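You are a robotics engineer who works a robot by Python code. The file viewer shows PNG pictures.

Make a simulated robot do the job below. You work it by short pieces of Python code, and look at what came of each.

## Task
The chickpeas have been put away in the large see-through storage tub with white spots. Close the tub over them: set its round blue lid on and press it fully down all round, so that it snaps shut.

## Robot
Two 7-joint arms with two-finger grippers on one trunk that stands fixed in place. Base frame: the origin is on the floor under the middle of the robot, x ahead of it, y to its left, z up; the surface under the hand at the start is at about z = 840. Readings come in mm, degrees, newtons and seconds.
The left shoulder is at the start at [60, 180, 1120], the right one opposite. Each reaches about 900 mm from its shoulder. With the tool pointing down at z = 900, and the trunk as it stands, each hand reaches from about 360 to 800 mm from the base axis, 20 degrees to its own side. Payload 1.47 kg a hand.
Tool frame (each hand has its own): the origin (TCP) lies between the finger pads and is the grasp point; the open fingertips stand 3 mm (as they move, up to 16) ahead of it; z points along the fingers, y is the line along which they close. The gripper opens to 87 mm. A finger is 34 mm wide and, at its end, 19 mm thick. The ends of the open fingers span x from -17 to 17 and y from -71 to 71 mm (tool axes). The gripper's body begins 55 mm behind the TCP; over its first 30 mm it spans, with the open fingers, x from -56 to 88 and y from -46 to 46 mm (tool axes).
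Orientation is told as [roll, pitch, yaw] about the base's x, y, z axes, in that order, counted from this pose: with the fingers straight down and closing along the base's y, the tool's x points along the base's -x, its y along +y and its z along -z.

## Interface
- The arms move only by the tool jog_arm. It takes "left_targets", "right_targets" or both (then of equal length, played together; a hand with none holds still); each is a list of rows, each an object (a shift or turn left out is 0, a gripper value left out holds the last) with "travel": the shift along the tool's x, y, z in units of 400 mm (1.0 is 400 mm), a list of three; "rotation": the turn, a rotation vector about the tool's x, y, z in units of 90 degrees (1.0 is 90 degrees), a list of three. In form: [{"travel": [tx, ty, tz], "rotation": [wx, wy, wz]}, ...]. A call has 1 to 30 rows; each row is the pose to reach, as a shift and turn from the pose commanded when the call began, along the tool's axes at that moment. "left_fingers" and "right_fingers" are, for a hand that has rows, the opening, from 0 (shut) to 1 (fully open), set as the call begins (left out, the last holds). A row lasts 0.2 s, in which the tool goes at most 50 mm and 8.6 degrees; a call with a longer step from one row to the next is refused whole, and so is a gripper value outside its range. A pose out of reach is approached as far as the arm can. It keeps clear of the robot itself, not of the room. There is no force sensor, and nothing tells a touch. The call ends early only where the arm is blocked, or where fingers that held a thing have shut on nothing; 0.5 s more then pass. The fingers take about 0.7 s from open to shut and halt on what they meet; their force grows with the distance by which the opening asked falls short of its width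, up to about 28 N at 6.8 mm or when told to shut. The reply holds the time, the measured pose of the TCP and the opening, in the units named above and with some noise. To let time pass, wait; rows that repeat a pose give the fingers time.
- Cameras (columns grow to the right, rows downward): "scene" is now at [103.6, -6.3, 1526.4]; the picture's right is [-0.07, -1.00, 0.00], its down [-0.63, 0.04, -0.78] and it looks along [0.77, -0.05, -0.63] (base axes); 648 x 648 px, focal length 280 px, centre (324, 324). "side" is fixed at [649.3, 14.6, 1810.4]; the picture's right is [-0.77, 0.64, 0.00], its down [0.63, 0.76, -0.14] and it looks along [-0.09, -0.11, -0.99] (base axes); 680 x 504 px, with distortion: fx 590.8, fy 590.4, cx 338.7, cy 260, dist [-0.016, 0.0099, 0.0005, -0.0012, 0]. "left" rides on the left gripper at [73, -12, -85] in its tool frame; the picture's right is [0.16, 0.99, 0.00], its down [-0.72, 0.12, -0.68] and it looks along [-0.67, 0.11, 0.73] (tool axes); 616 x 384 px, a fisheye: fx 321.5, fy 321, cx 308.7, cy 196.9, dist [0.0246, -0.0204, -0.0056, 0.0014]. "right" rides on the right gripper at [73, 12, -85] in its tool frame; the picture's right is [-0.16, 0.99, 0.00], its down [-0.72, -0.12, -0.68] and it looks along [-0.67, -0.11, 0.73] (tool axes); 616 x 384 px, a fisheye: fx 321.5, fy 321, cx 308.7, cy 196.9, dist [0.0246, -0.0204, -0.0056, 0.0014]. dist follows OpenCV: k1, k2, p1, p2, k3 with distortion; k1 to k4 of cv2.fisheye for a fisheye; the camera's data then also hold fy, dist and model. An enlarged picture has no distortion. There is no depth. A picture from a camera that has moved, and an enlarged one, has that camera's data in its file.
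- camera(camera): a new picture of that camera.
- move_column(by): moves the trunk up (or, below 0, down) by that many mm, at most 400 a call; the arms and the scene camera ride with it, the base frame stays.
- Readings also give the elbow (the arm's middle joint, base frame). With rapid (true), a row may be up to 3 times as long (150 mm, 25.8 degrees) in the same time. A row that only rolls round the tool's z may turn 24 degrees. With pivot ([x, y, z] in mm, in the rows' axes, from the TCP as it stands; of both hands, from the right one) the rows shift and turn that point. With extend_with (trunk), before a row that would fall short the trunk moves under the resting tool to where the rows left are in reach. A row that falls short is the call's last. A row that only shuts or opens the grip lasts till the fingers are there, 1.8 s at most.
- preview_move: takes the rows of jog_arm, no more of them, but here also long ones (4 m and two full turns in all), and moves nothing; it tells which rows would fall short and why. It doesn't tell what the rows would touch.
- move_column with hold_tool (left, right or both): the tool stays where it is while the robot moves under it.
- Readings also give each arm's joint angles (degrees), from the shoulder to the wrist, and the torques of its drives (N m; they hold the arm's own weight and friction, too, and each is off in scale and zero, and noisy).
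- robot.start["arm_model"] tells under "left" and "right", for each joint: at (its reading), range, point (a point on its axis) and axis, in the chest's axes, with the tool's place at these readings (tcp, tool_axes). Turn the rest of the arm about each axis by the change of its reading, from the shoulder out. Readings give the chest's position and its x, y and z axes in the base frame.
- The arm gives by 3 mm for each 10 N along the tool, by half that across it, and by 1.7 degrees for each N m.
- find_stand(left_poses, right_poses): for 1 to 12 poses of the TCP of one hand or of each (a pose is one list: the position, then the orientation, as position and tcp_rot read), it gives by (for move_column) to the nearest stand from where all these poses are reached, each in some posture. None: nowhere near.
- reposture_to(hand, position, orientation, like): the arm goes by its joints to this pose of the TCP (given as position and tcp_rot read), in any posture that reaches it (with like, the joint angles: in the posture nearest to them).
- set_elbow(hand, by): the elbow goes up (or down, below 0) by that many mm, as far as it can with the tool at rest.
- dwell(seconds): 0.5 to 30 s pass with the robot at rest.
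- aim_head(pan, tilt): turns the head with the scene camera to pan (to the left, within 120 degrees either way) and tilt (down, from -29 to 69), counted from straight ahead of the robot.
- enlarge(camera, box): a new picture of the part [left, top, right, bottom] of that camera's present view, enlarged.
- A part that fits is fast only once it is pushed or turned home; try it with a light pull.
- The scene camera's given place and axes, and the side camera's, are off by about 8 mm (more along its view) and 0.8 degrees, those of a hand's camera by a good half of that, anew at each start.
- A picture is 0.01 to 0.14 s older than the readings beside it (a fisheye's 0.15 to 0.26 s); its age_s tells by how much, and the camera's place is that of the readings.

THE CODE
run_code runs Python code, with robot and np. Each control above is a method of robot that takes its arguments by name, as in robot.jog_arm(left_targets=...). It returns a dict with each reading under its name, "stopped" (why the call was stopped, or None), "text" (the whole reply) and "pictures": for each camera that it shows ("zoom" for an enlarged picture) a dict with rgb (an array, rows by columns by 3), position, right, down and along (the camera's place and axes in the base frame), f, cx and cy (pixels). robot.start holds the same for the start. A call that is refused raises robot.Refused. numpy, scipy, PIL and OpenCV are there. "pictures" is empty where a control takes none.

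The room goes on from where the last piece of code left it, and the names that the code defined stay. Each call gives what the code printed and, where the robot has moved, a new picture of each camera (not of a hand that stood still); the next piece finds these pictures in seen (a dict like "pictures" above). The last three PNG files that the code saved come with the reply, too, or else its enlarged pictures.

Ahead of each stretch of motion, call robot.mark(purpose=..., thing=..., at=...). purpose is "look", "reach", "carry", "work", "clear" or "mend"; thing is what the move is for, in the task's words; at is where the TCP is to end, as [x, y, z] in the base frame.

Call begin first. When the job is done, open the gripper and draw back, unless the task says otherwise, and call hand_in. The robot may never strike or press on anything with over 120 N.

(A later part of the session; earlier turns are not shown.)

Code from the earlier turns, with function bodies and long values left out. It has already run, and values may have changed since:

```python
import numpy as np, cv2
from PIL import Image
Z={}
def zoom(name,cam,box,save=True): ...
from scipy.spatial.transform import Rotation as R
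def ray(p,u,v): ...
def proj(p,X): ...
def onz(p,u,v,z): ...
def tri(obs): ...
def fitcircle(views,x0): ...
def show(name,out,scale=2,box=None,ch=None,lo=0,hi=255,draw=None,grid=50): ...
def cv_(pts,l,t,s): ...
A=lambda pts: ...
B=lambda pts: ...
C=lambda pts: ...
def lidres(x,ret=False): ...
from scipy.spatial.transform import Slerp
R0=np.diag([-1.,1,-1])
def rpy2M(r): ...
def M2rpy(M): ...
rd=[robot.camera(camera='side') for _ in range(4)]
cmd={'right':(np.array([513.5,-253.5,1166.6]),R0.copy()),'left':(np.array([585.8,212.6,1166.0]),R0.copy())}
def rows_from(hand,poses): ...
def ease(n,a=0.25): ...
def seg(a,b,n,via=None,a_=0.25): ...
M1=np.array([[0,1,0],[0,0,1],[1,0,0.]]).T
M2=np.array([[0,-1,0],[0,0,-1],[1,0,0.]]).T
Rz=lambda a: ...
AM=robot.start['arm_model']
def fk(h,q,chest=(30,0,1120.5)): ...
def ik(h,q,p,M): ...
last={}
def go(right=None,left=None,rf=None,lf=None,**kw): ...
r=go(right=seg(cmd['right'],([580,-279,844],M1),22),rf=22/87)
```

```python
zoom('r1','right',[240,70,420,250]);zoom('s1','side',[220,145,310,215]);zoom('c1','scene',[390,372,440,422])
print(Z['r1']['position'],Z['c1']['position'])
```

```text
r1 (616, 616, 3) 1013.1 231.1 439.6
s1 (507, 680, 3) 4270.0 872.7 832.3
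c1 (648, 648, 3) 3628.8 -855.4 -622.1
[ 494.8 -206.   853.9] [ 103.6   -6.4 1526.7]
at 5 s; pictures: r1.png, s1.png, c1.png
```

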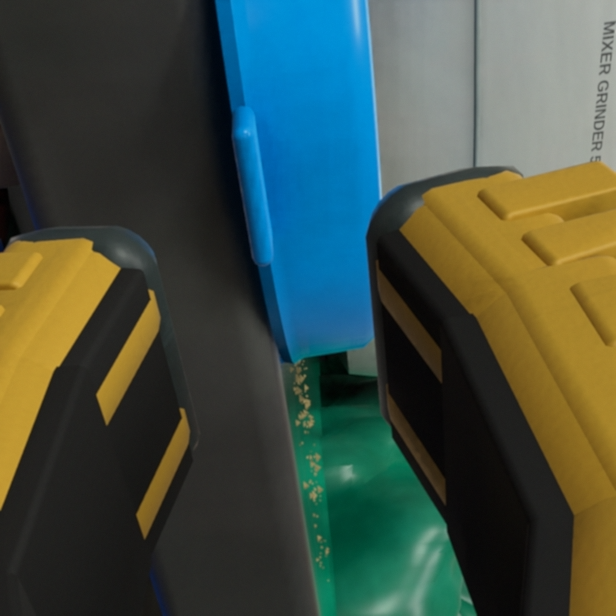

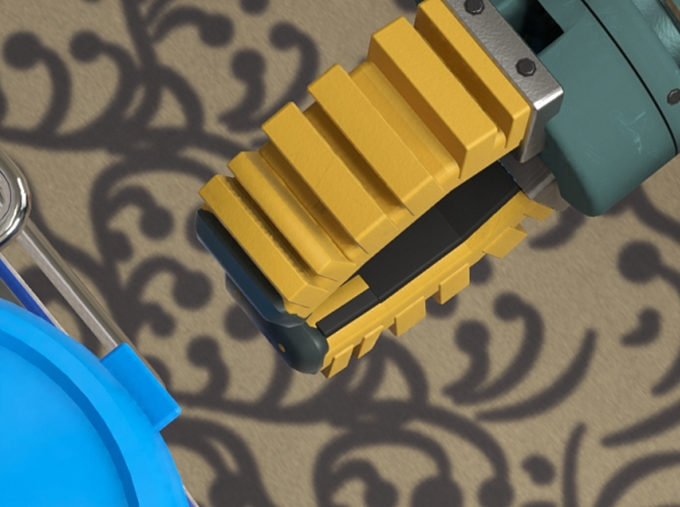

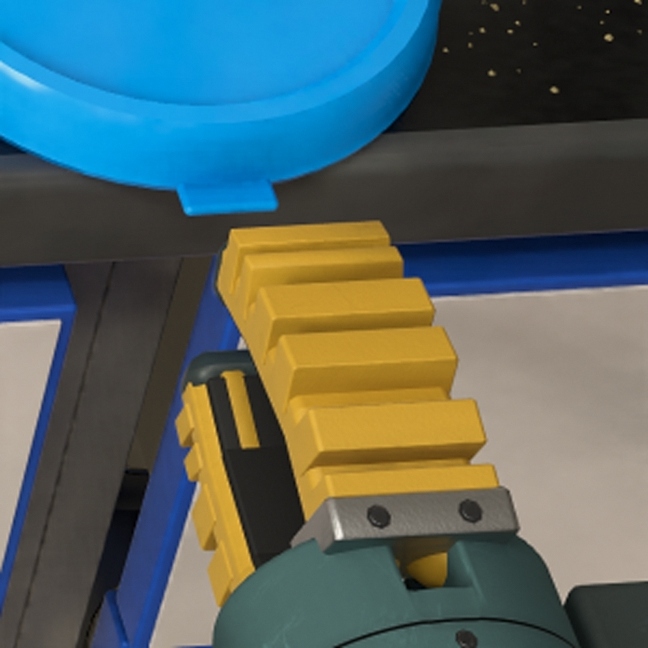

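```python
def tool(r,h='right'): return np.array(r[h+'_position'],float),rpy2M(r[h+'_tcp_rot'])
def intool(p,T):
    q=dict(p);q['position']=T[1].T@(p['position']-T[0])
    for k in('right','down','along'):q[k]=T[1].T@p[k]
    return q
def onax(p,u,v,ax,val):
    o,d=ray(p,u,v);return o+d*(val-o[ax])/d[ax]
T1=tool(r);q=intool(Z['r1'],T1);print(q['position'],q['along'])
for nm,(u,v) in dict(lo_tip=(143,270),lo_j1=(80,368),lo_j2=(20,583),up_tip=(380,237),up_j1=(443,315),up_j2=(531,518)).items(): print(nm,onax(q,u,v,0,16))
for nm,(u,v) in dict(lo_tip=(192,455),lo_j1=(151,553),up_tip=(393,440),up_j1=(447,525)).items(): print(nm,onax(q,u,v,0,-16))
print('tab',tri([(Z['r1'],241,108),(Z['right_tab'],369,190)]),tri([(Z['r1'],262,265),(Z['right_tab'],254,207)]))
print('tab side',onz(Z['s1'],125,343,842),onz(Z['s1'],182,411,842))
print('upper tip side',[onz(Z['s1'],u,v,860) for u,v in [(197,236),(262,316),(198,210),(283,326)]])
zoom('r1a','right',[235,115,315,235]);zoom('r1b','right',[335,100,425,225]);zoom('s1a','side',[243,165,283,203])
```

```text
[ 73.33   9.34 -85.96] [-0.67 -0.1   0.73]
lo_tip [16.   -8.96  4.63]
lo_j1 [ 16.   -14.08 -10.84]
lo_j2 [ 16.   -15.93 -36.63]
up_tip [16.   15.98  4.79]
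up_j1 [16.   20.17 -9.76]
up_j2 [ 16.   22.6 -35.5]
lo_tip [-16.    -9.75   9.61]
lo_j1 [-16.   -14.27  -6.56]
up_tip [-16.    16.16   8.09]
up_j1 [-16.    20.56  -7.06]
tab (array([ 621.1 , -262.86,  846.3 ]), [1.1, 1.1]) (array([ 620.22, -285.13,  845.99]), [2.3, 2.3])
tab side [ 621.62 -293.27  842.  ] [ 621.39 -272.05  842.  ]
upper tip side [array([ 593.83, -296.94,  860.  ]), array([ 594.  , -272.63,  860.  ]), array([ 589.84, -301.64,  860.  ]), array([ 591.75, -267.73,  860.  ])]
r1a (616, 616, 3) 1595.8 481.8 422.6
r1b (616, 616, 3) 1479.4 -40.8 480.3
s1a (507, 680, 3) 7873.8 1348.4 1267.4
at 5 s; pictures: r1a.png, r1b.png, s1a.png
```

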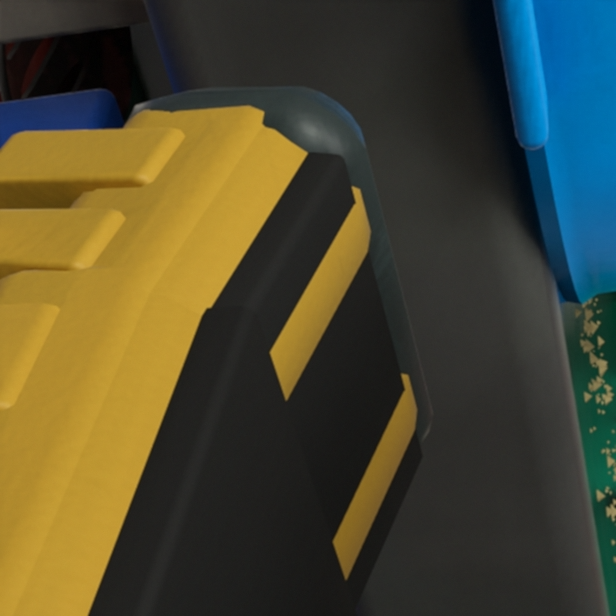

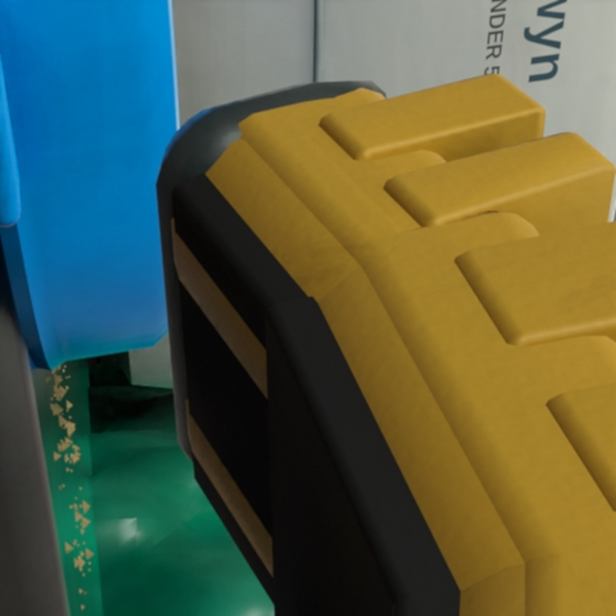

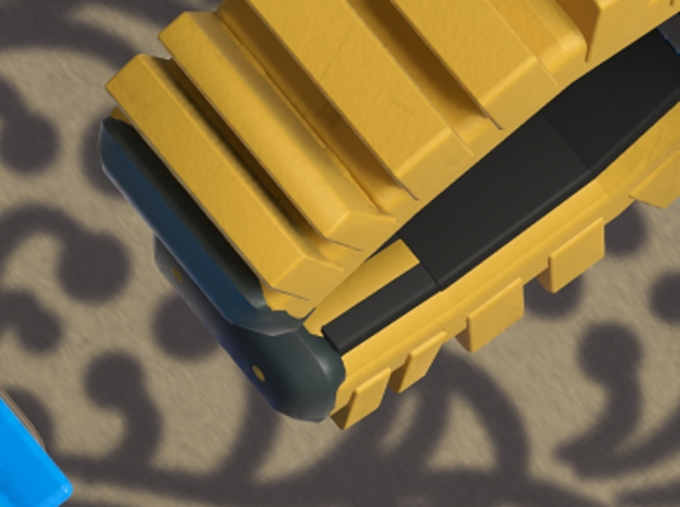

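```python
T0=tool(robot.start)
for n,pts in dict(rf0=dict(padend=(284,147),j1=(316,191),j2=(360,262),capfront=(250,137),capin=(275,139),rib1=(144,203),base=(421,360)),rf1=dict(padend=(207,94),capfront=(228,80),rib1=(347,113),base=(70,315))).items():
    q0=intool(Z[n],T0)
    for k,(u,v) in pts.items(): print(n,k,onax(q0,u,v,0,14.3))
show('r1a','a.png',2,[150,50,500,616],lo=0,hi=120)
show('r1b','b.png',2,[120,50,480,616],lo=0,hi=120)
show('rf0','c.png',3,[130,110,450,400],lo=0,hi=120)
```

```text
rf0 padend [ 14.3  -51.87   0.28]
rf0 j1 [ 14.3  -40.65 -13.78]
rf0 j2 [ 14.3  -28.04 -30.92]
rf0 capfront [ 14.3  -60.94   5.2 ]
rf0 capin [ 14.3  -54.93   3.35]
rf0 rib1 [ 14.3  -74.01 -11.34]
rf0 base [ 14.3  -15.59 -47.8 ]
rf1 padend [14.3  66.05  1.92]
rf1 capfront [14.3  72.29  6.19]
rf1 rib1 [ 14.3   85.29 -10.36]
rf1 base [ 14.3   25.15 -48.12]
at 5 s; pictures: a.png, b.png, c.png
```

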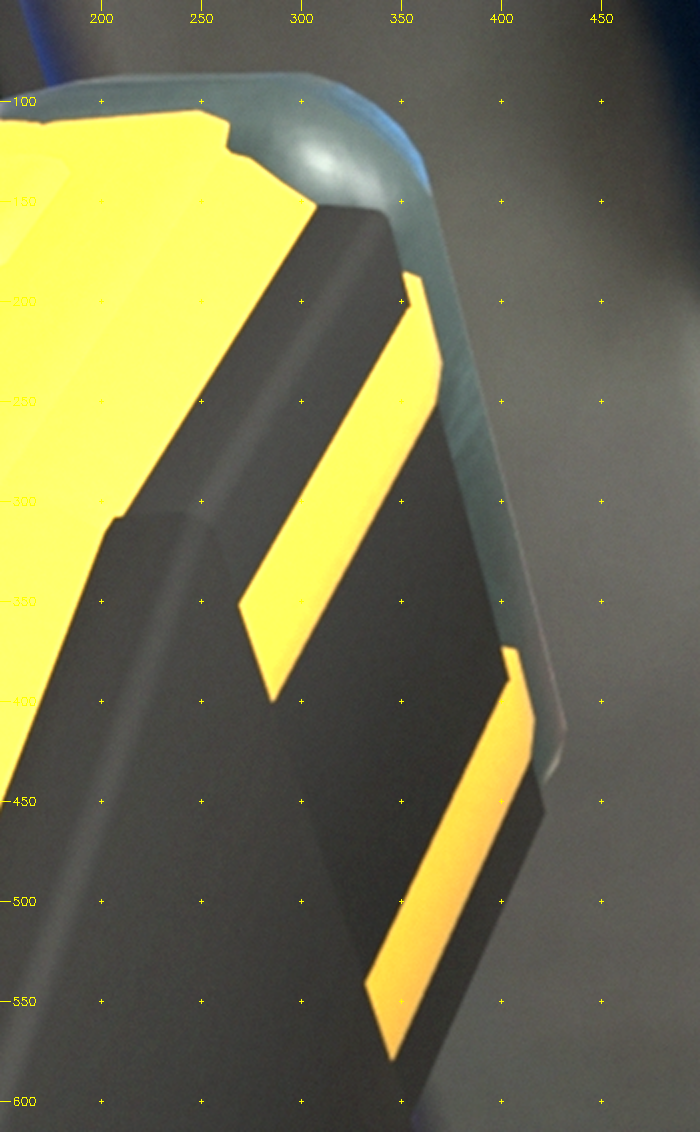

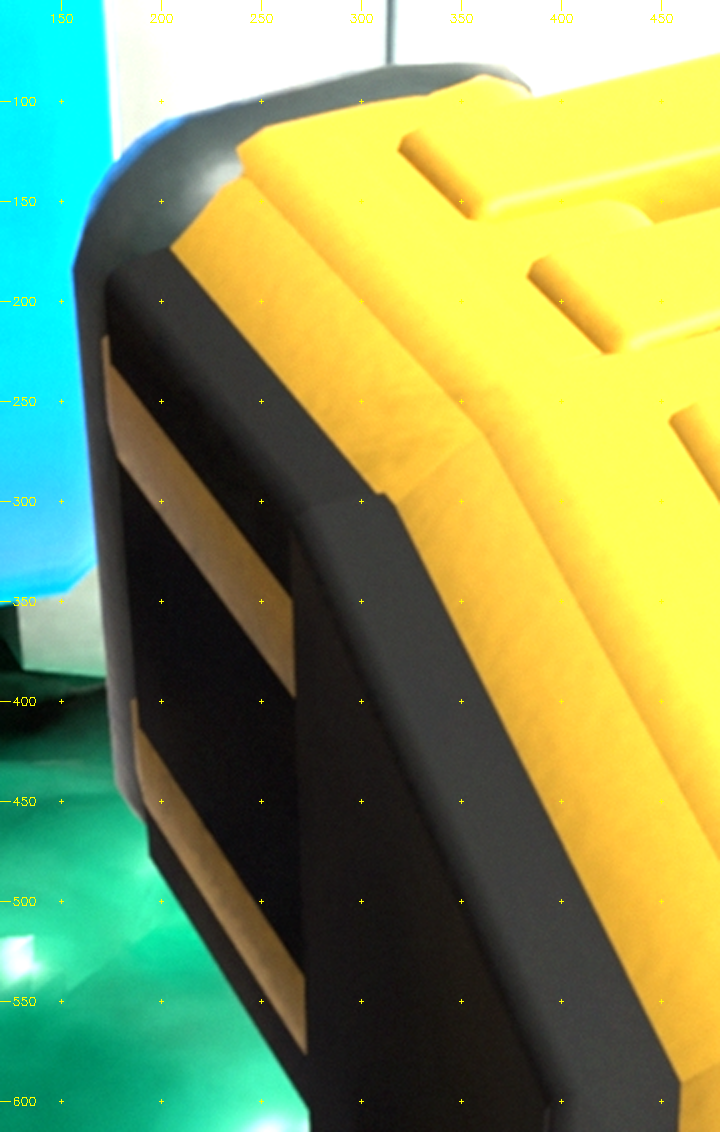

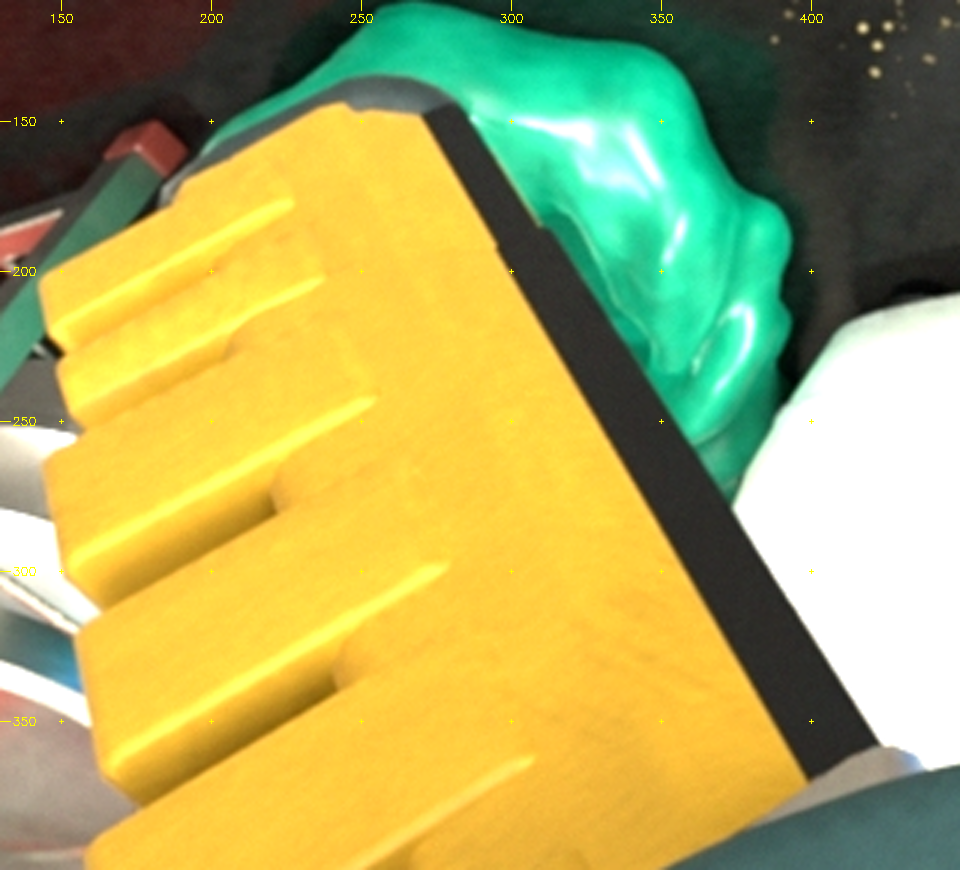

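```python
print('reply',r['pictures']['right']['position'],r['pictures']['right']['along']*100) if 'right' in r['pictures'] else print(r['pictures'].keys())
for k in ('r1','r1a','r1b'): print(k,Z[k]['position'],Z[k]['along']*100,Z[k]['right']*100)
for _ in range(3):
    c=robot.camera(camera='right');p=c['pictures']['right'];print(p['position'],p['along']*100)
print(c.keys())
q0=intool(robot.start['pictures']['right'],T0);print(q0['position'],q0['along']*100,q0['right']*100)
print(T1[1]*100, fk('right',r['right_joint angles'])[:2])
zoom('r1c','right',[130,0,380,200]);show('r1c','a.png',2,lo=0,hi=140)
show('side_tab','b.png',2,[0,0,600,507],lo=0,hi=180)
```

```text
dict_keys([])
r1 [ 494.8 -206.   853.9] [ 73.14 -67.35 -10.7 ] [ -0.21 -15.91  98.73]
r1a [ 494.8 -206.   853.9] [ 73.14 -67.35 -10.7 ] [ -0.21 -15.91  98.73]
r1b [ 494.8 -206.   853.9] [ 73.14 -67.35 -10.7 ] [ -0.21 -15.91  98.73]
[ 494.8 -206.   853.9] [ 73.14 -67.35 -10.7 ]
[ 494.8 -206.   853.9] [ 73.14 -67.35 -10.7 ]
[ 494.8 -206.   853.9] [ 73.14 -67.35 -10.7 ]
dict_keys(['stopped', 'text', 'taken', 'pictures'])
[ 72.47  11.37 -84.17] [-67.35 -10.65  73.14] [-15.59  98.77   0.03]
[[  0.35  -0.   100.  ]
 [100.    -0.35  -0.35]
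 [  0.35 100.    -0.  ]] (array([ 579.74, -278.85,  843.9 ]), array([[ 0., -0.,  1.],
       [ 1., -0., -0.],
       [ 0.,  1.,  0.]]))
r1c (616, 616, 3) 627.9 454.2 555.2
at 5 s; pictures: r1c.png, a.png, b.png
```

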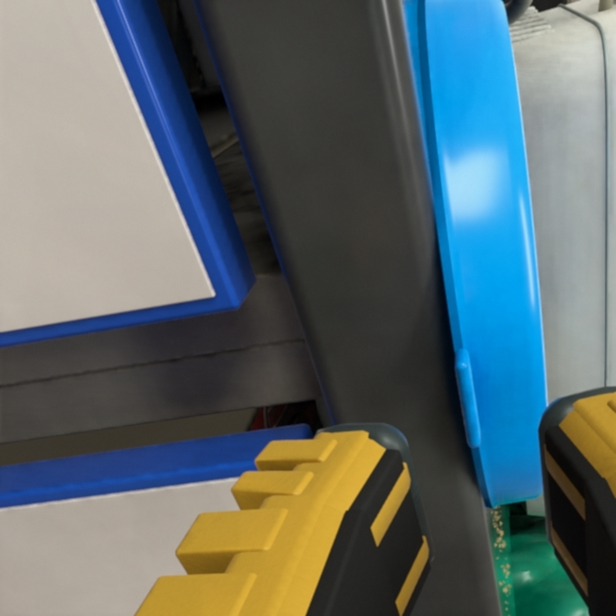

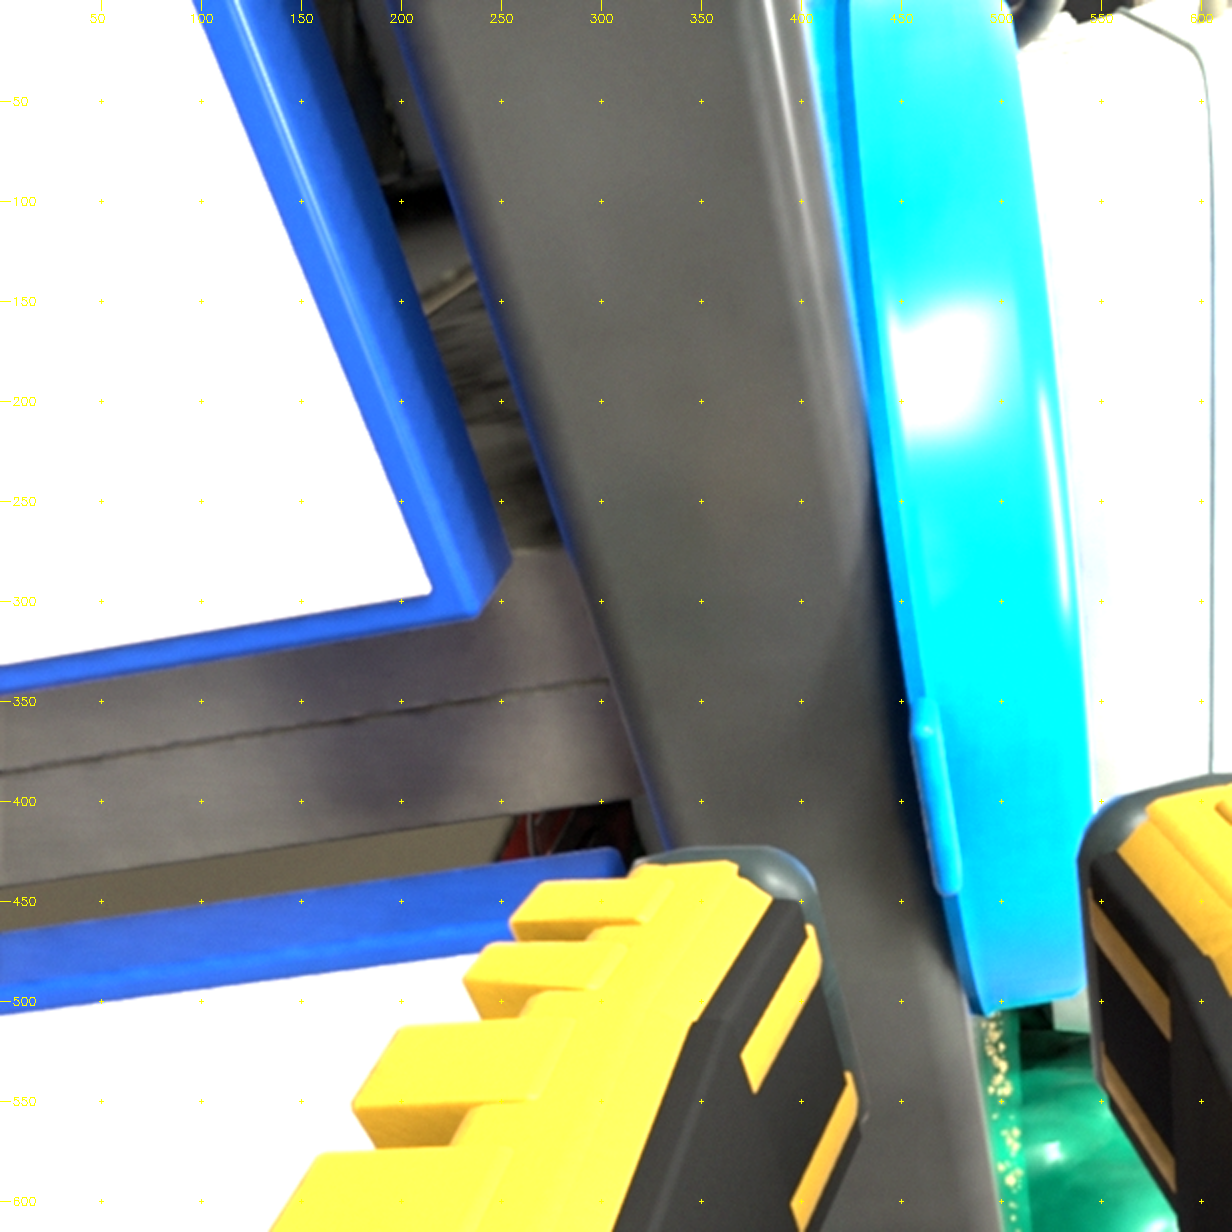

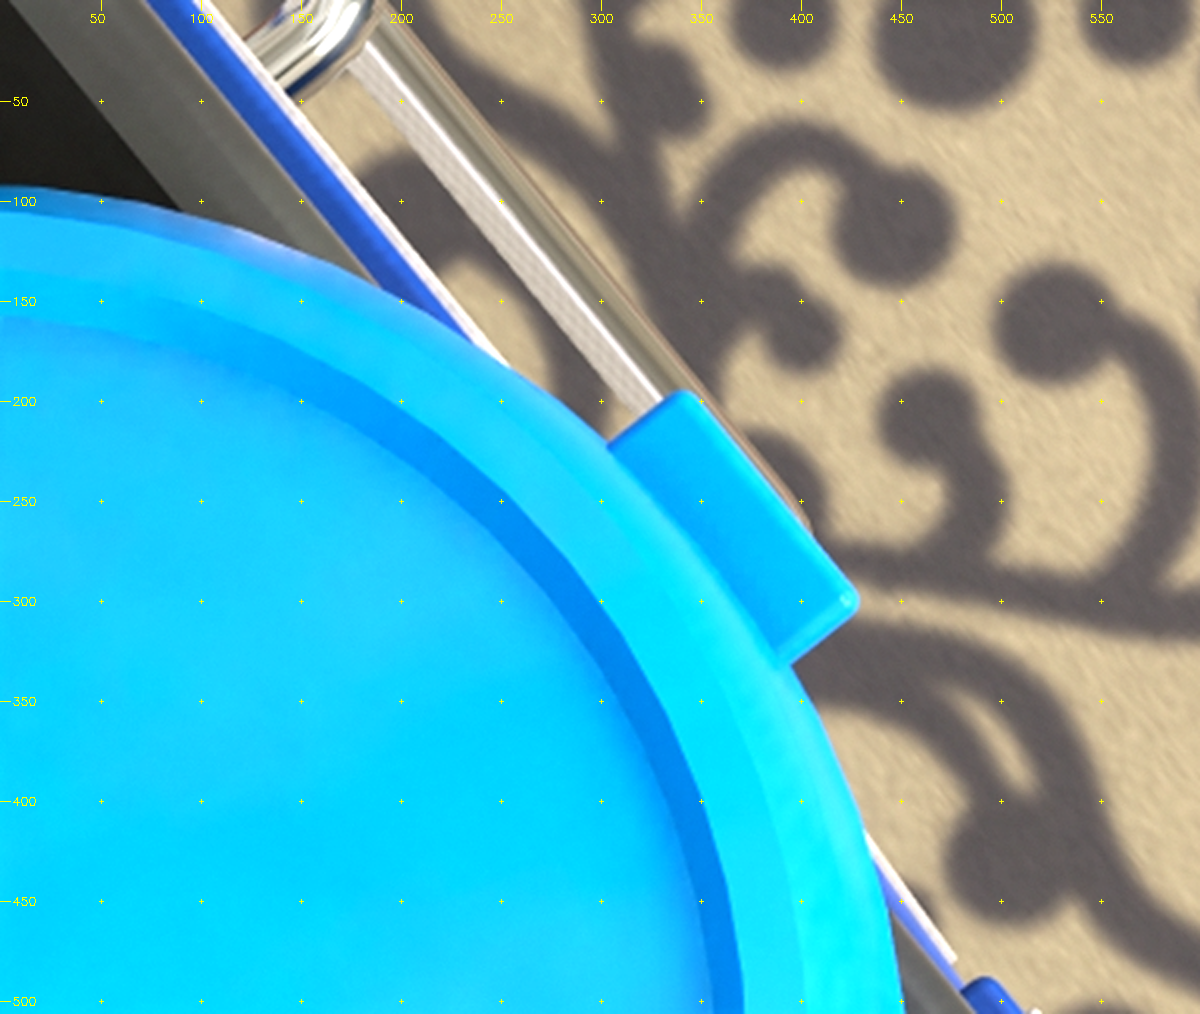

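```python
print('lower pad end',onz(Z['s1a'],325,331,832),onz(Z['s1a'],339,353,831),'j1',onz(Z['s1a'],440,286,827))
print('lower cap front',[onz(Z['s1a'],u,v,824) for u,v in [(158,264),(265,399)]])
print('upper cap front',[onz(Z['s1a'],u,v,864) for u,v in [(103,168),(226,319)]])
print('rib1 near corners',onz(Z['s1a'],306,258,875),onz(Z['s1a'],138,55,875),onz(Z['s1a'],344,429,813))
# lid silhouette profile in hand camera
ctr=np.array([698.2,-274.0])
for u,v in [(283,360),(294,363),(300,358),(367,346),(373,340)]:
    o,d=ray(Z['r1'],u,v);t=((ctr-o[:2])@d[:2])/(d[:2]@d[:2]);P=o+t*d;print((u,v),'r',np.linalg.norm(P[:2]-ctr).round(1),'z',P[2].round(1))
def oncyl(p,u,v,c,rad,far=False):
    o,d=ray(p,u,v);a=d[:2]@d[:2];b=2*(o[:2]-c)@d[:2];cc=(o[:2]-c)@(o[:2]-c)-rad**2
    t=(-b+(1 if far else -1)*np.sqrt(b*b-4*a*cc))/2/a;return o+t*d
print('bottom',oncyl(Z['r1'],222,50,ctr,68.5),'bulge',oncyl(Z['r1'],238,50,ctr,70),'top',oncyl(Z['r1'],371,50,ctr,66))
print('tab',onax(Z['r1'],241,180,0,621),onax(Z['r1'],260,180,0,621))
```

```text
lower pad end [ 583.51 -271.15  832.  ] [ 583.86 -268.03  831.  ] j1 [ 568.07 -267.88  827.  ]
lower cap front [array([ 594.09, -294.13,  824.  ]), array([ 594.52, -271.33,  824.  ])]
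upper cap front [array([ 594.02, -295.57,  864.  ]), array([ 594.17, -270.77,  864.  ])]
rib1 near corners [ 582.5  -267.26  875.  ] [ 582.5  -300.49  875.  ] [ 588.46 -264.86  813.  ]
(283, 360) r 73.5 z 844.4
(294, 363) r 74.4 z 846.5
(300, 358) r 73.5 z 847.8
(367, 346) r 72.9 z 861.1
(373, 340) r 71.8 z 862.4
bottom [ 631.12 -260.12  844.21] bulge [ 629.64 -259.87  846.43] top [ 632.94 -264.11  864.27]
tab [ 621.   -274.26  844.54] [ 621.   -274.68  847.12]
at 5 s; pictures: none, as the robot has not moved
```

```python
zoom('lfp','scene',[205,280,250,325]);zoom('lfs','side',[440,378,520,445]);
show('s1a','a.png',3,[80,40,460,440],lo=0,hi=150)
```

```text
lfp (648, 648, 3) 4032.0 1713.6 633.6
lfs (507, 680, 3) 4439.4 -725.2 -888.1
at 5 s; pictures: lfp.png, lfs.png, a.png
```

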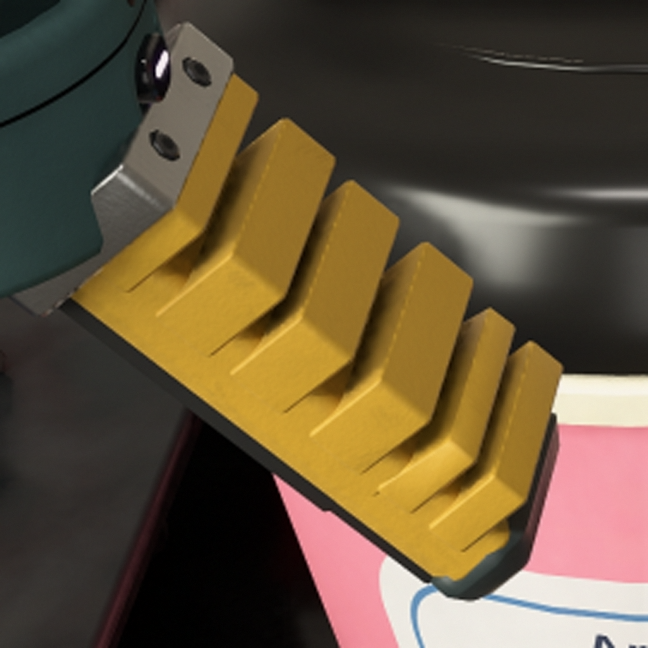

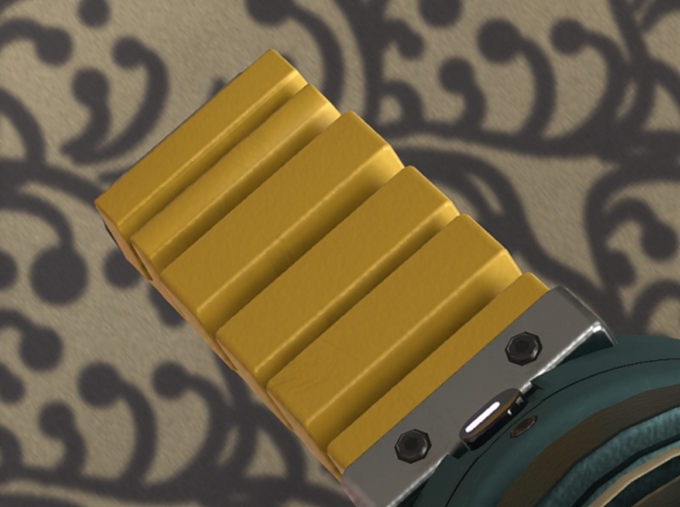

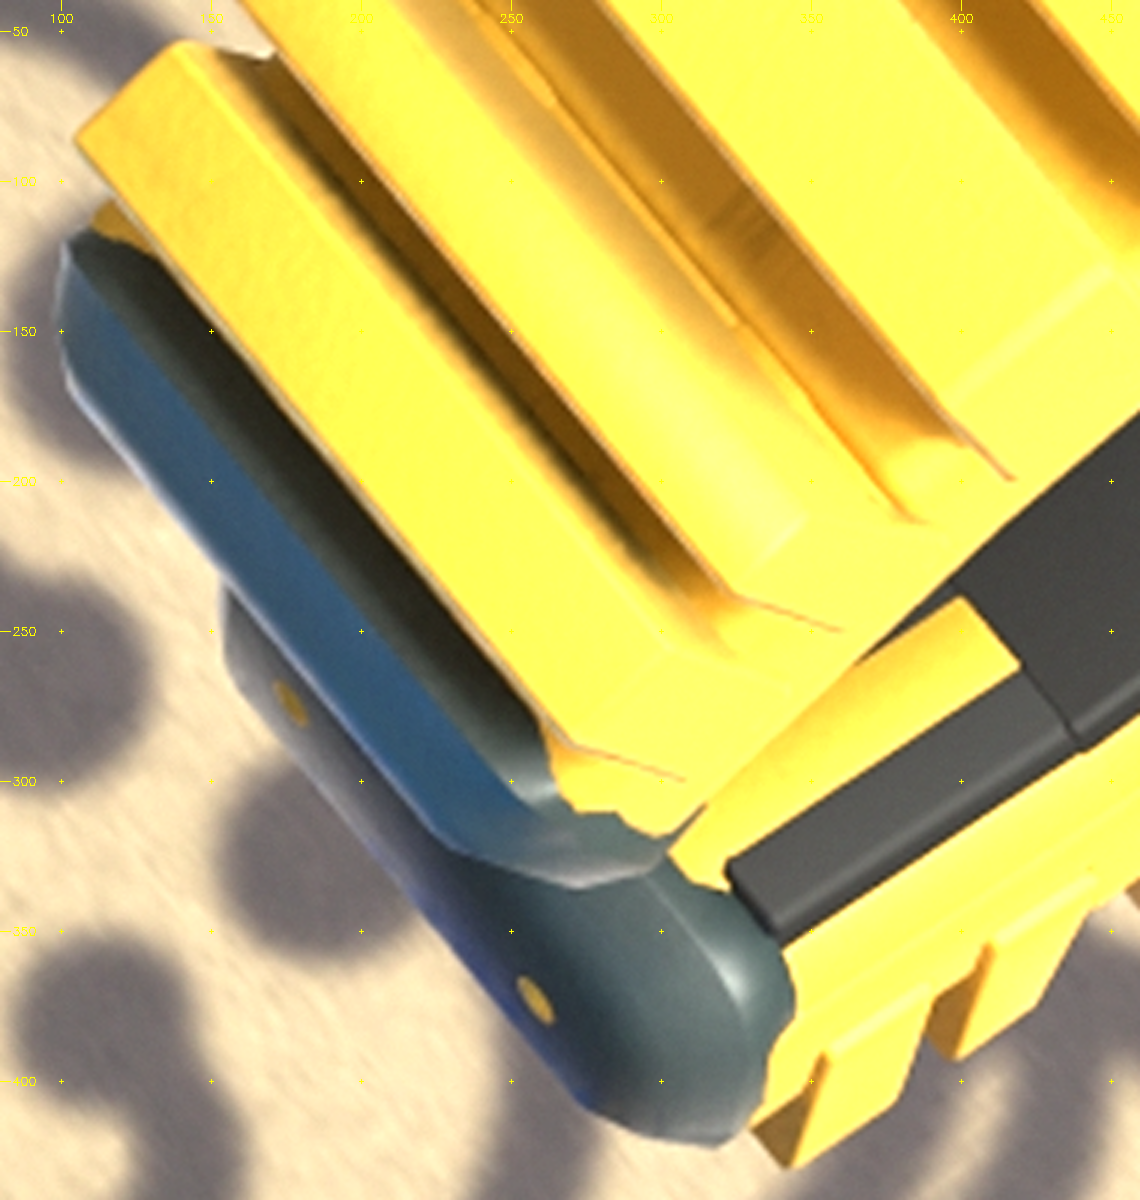

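```python
Ry=lambda a:R.from_euler('y',a,degrees=True).as_matrix()
Rx=lambda a:R.from_euler('x',a,degrees=True).as_matrix()
MG=Ry(12)@M1
robot.mark(purpose='reach',thing='round blue lid',at=[623,-278,853])
r=go(right=seg(cmd['right'],([622.5,-278,853],MG),10,via=[[588,-278,854]],a_=0.45),rf=33/87)
zoom('r2','right',[235,70,425,260]);zoom('s2','side',[205,165,280,222]);zoom('c2','scene',[385,360,435,410]);print(Z['r2']['position'])
```

```text
clock: 7.1
left_position: [585.4, 212.7, 1166.1]
left_tcp_rot: [-0.1, -0.1, 0.0]
left_gripper_width: 87.0
left_joint angles: [-5.4, 26.9, 0.2, 81.8, -20.8, 74.3, 11.8]
left_joint torques: [-5.38, -16.84, 4.29, -7.51, -0.01, 0.18, -0.11]
left_elbow: [255.9, 264.7, 1419.3]
right_position: [622.7, -277.6, 852.4]
right_tcp_rot: [78.2, 0.1, -89.9]
right_gripper_width: 34.1
right_joint angles: [78.6, 99.1, 67.2, 113.1, -20.0, -42.1, -7.5]
right_joint torques: [-5.21, -12.34, 9.15, 5.22, -0.91, 0.35, 0.17]
right_elbow: [165.3, -477.5, 933.3]
right joints allow a turn about the tool's z of: [210.0, -330.0]
trunk travel left (down, up): [-120.0, 110.0]
chest position: [30.9, 0.4, 1120.7]
chest axes: [[1.0, 0.0, -0.0001], [0.0, 1.0, 0.0], [0.0001, 0.0, 1.0]]
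head pan, tilt: [-3.9, 39.1]
r2 (616, 616, 3) 957.5 234.7 416.7
s2 (507, 680, 3) 5237.7 1192.7 843.8
c2 (648, 648, 3) 3628.8 -790.6 -466.6
[ 541.5 -204.9  881.9]
at 7 s; pictures: scene, right, side, r2.png, s2.png, c2.png
```

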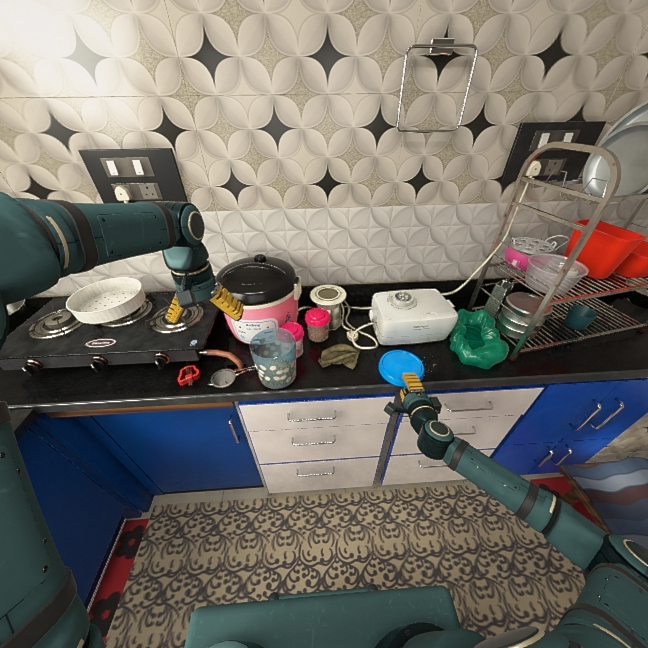

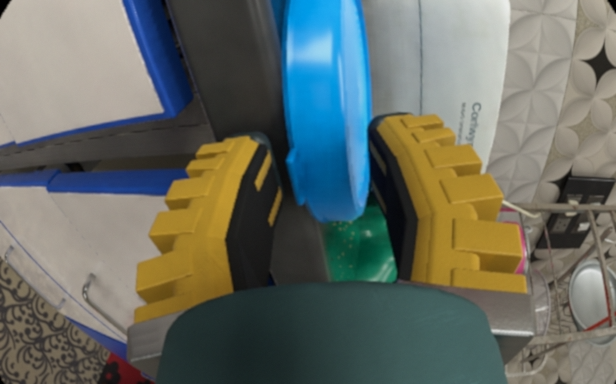

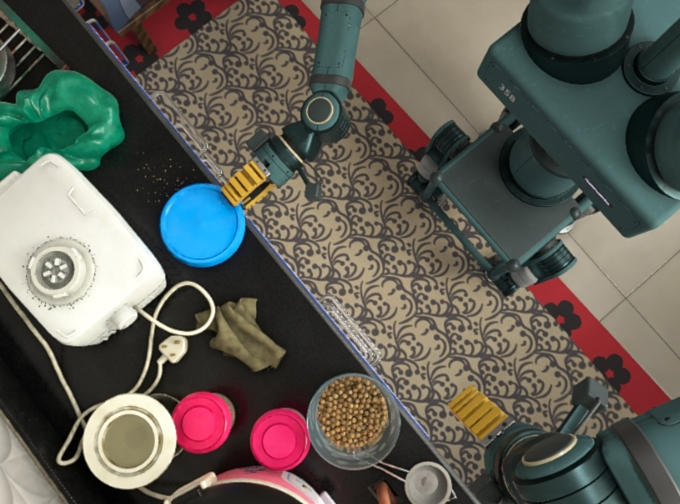

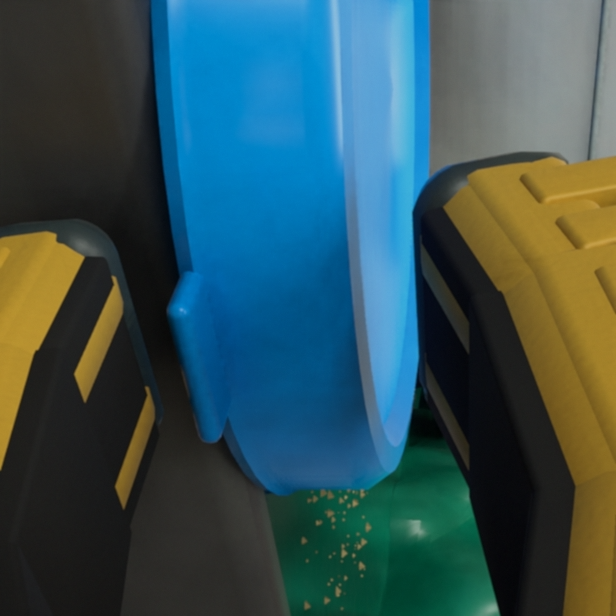

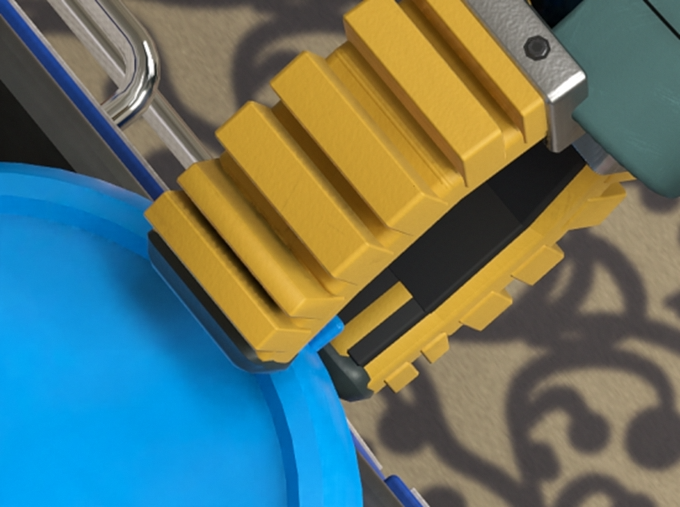

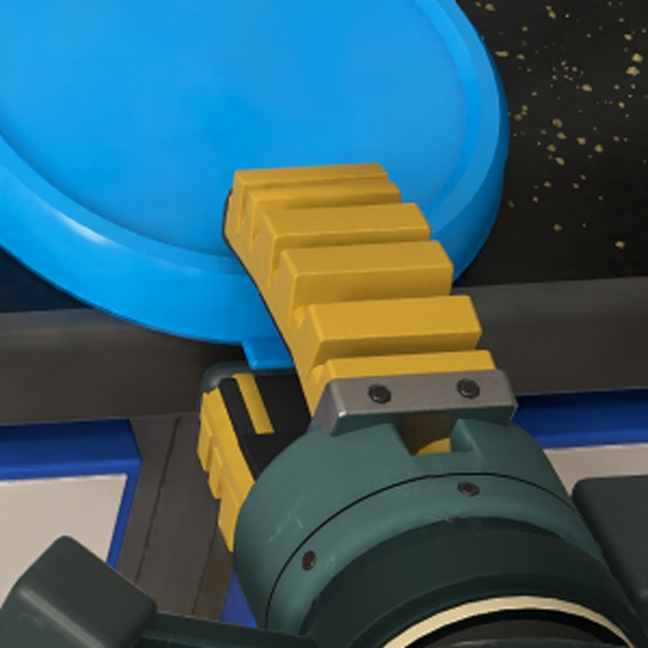

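```python
print('upper cap front',[onz(Z['s2'],u,v,876) for u,v in [(151,262),(234,363)]])
print('lower pad end',onz(Z['s2'],349,351,834),onz(Z['s2'],360,366,833))
print('tab corner',onz(Z['s2'],344,326,842))
print('tab tri',tri([(Z['r1'],236,122),(Z['r2'],178,310),(Z['right_tab'],366,192)]))
for nm,(u,v) in dict(lo=(108,259),up=(424,215)).items(): print(nm,onax(Z['r2'],u,v,1,-274+14.3))
for nm,(u,v) in dict(lo=(159,432),up=(426,402)).items(): print(nm,onax(Z['r2'],u,v,1,-274-14.3))
print('tab corners',onax(Z['r2'],178,312,1,-274+10.3),onax(Z['r2'],208,440,1,-274-10.3))
print('top edge',oncyl(Z['r2'],351,290,ctr,66),'bottom',oncyl(Z['r2'],176,255,ctr,68.5))
```

```text
upper cap front [array([ 642.35, -294.23,  876.  ]), array([ 642.26, -269.62,  876.  ])]
lower pad end [ 623.54 -270.3   834.  ] [ 623.7  -266.95  833.  ]
tab corner [ 621.48 -272.39  842.  ]
tab tri (array([ 620.77, -264.45,  847.19]), [2.3, 2.0, 2.1])
lo [ 622.15 -259.7   841.86]
up [ 629.12 -259.7   874.89]
lo [ 624.59 -288.3   840.58]
up [ 631.38 -288.3   874.25]
tab corners [ 618.   -263.7   850.01] [ 619.5  -284.3   849.14]
top edge [ 632.25 -271.5   865.99] bottom [ 630.31 -264.87  846.38]
at 7 s; pictures: none, as the robot has not moved
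```

```python
MG=Ry(13)@M1
r=go(right=[([624.6,-278.3,853],MG)])
r=go(right=[cmd['right']],rf=0)
zoom('r3','right',[235,70,425,260]);zoom('s3','side',[140,165,270,285]);zoom('c3','scene',[365,335,440,410]);print(Z['r3']['position'])
```

```text
clock: 7.6
left_position: [585.4, 212.7, 1166.1]
left_tcp_rot: [-0.1, -0.1, 0.0]
left_gripper_width: 87.0
left_joint angles: [-5.4, 26.9, 0.2, 81.8, -20.8, 74.3, 11.8]
left_joint torques: [-5.63, -17.12, 4.28, -7.14, -0.04, 0.12, -0.09]
left_elbow: [259.8, 269.0, 1417.5]
right_position: [624.8, -278.7, 853.2]
right_tcp_rot: [77.2, 0.1, -89.9]
right_gripper_width: 34.1
right_joint angles: [78.0, 98.1, 67.1, 113.0, -18.2, -42.5, -7.7]
right_joint torques: [-5.71, -12.41, 8.87, 4.98, -0.94, 0.17, 0.09]
right_elbow: [170.6, -478.5, 943.5]
right joints allow a turn about the tool's z of: [210.0, -330.0]
trunk travel left (down, up): [-120.0, 110.0]
chest position: [30.9, 0.4, 1120.7]
chest axes: [[1.0, 0.0, -0.0001], [0.0, 1.0, 0.0], [0.0001, 0.0, 1.0]]
head pan, tilt: [-3.9, 39.1]
clock: 8.7
left_position: [585.6, 213.1, 1165.6]
left_tcp_rot: [-0.1, -0.2, 0.0]
left_gripper_width: 87.0
left_joint angles: [-5.4, 27.0, 0.2, 81.8, -20.8, 74.3, 11.8]
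left_joint torques: [-5.56, -16.76, 4.37, -7.54, -0.01, 0.23, -0.1]
left_elbow: [259.8, 269.0, 1417.5]
right_position: [623.1, -277.9, 857.2]
right_tcp_rot: [77.7, -0.2, -89.8]
right_gripper_width: 0.3
right_joint angles: [78.1, 97.8, 67.3, 113.6, -18.1, -42.8, -7.8]
right_joint torques: [-4.58, -9.91, 2.94, 1.47, 0.84, -0.05, 0.12]
right_elbow: [166.9, -479.6, 942.2]
right joints allow a turn about the tool's z of: [210.0, -330.0]
trunk travel left (down, up): [-120.0, 110.0]
chest position: [29.5, -0.5, 1119.8]
chest axes: [[1.0, 0.0, 0.001], [0.0, 1.0, -0.0003], [-0.001, 0.0003, 1.0]]
head pan, tilt: [-3.9, 39.1]
r3 (616, 616, 3) 957.5 234.7 416.7
s3 (507, 680, 3) 2489.6 903.7 401.4
c3 (648, 648, 3) 2419.2 -354.2 -95.0
[ 541.4 -205.2  888.6]
at 9 s; pictures: scene, right, side, r3.png, s3.png, c3.png
```

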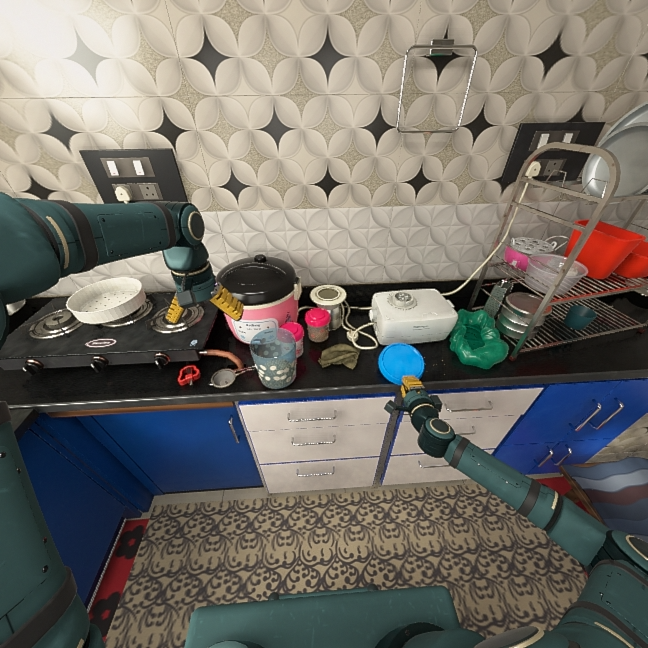

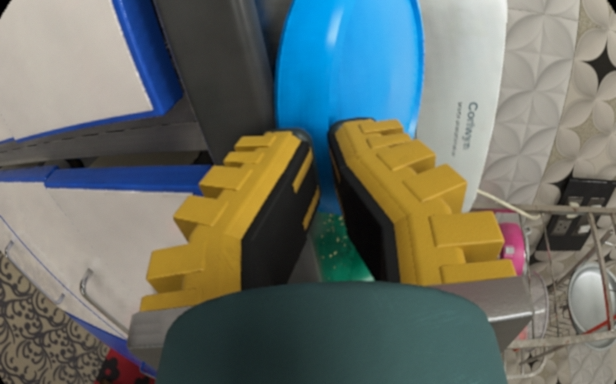

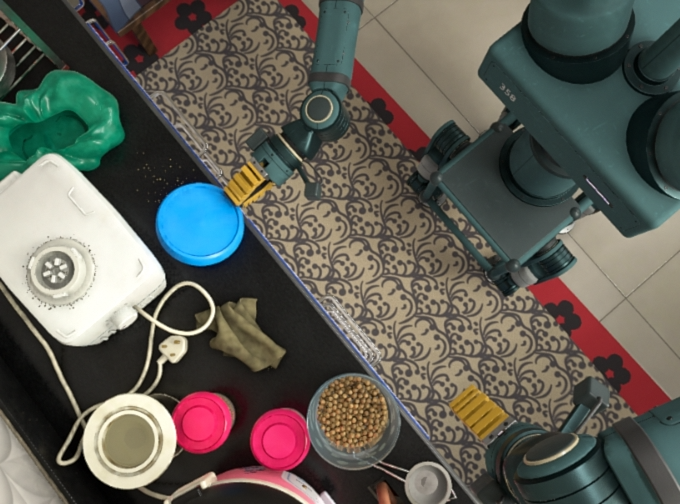

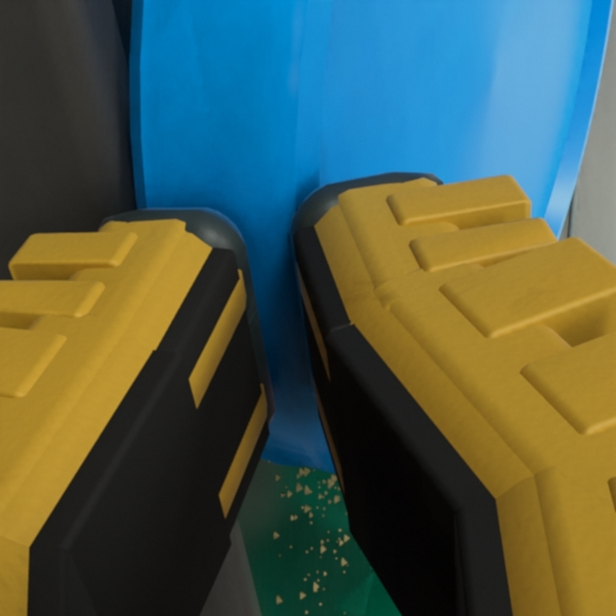

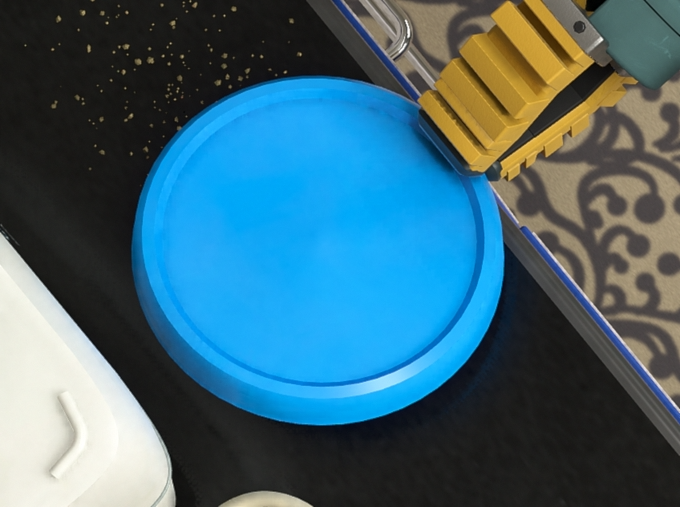

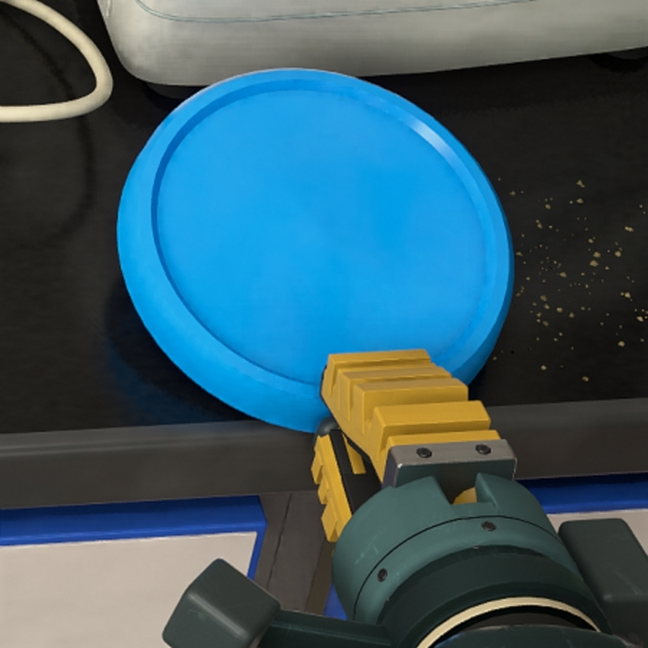

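```python
zoom('s3a','side',[215,180,265,222]);zoom('c3a','scene',[385,365,425,405]);zoom('r3a','right',[200,0,440,200])
show('s3','a.png',3,[120,60,525,445],ch=2,lo=120,hi=255)
show('c3','b.png',3,[105,55,525,450],ch=2,lo=100,hi=245)
im=np.hstack([cv2.resize(Z[n]['rgb'],(int(Z[n]['rgb'].shape[1]*616/Z[n]['rgb'].shape[0]),616)) for n in('s3a','c3a','r3a')]);Image.fromarray(im).save('c.png')
```

```text
s3a (507, 680, 3) 7108.3 1527.4 964.2
c3a (648, 648, 3) 4480.0 -972.0 -652.0
r3a (616, 616, 3) 683.6 275.3 559.9
at 9 s; pictures: r3a.png, a.png, b.png
```

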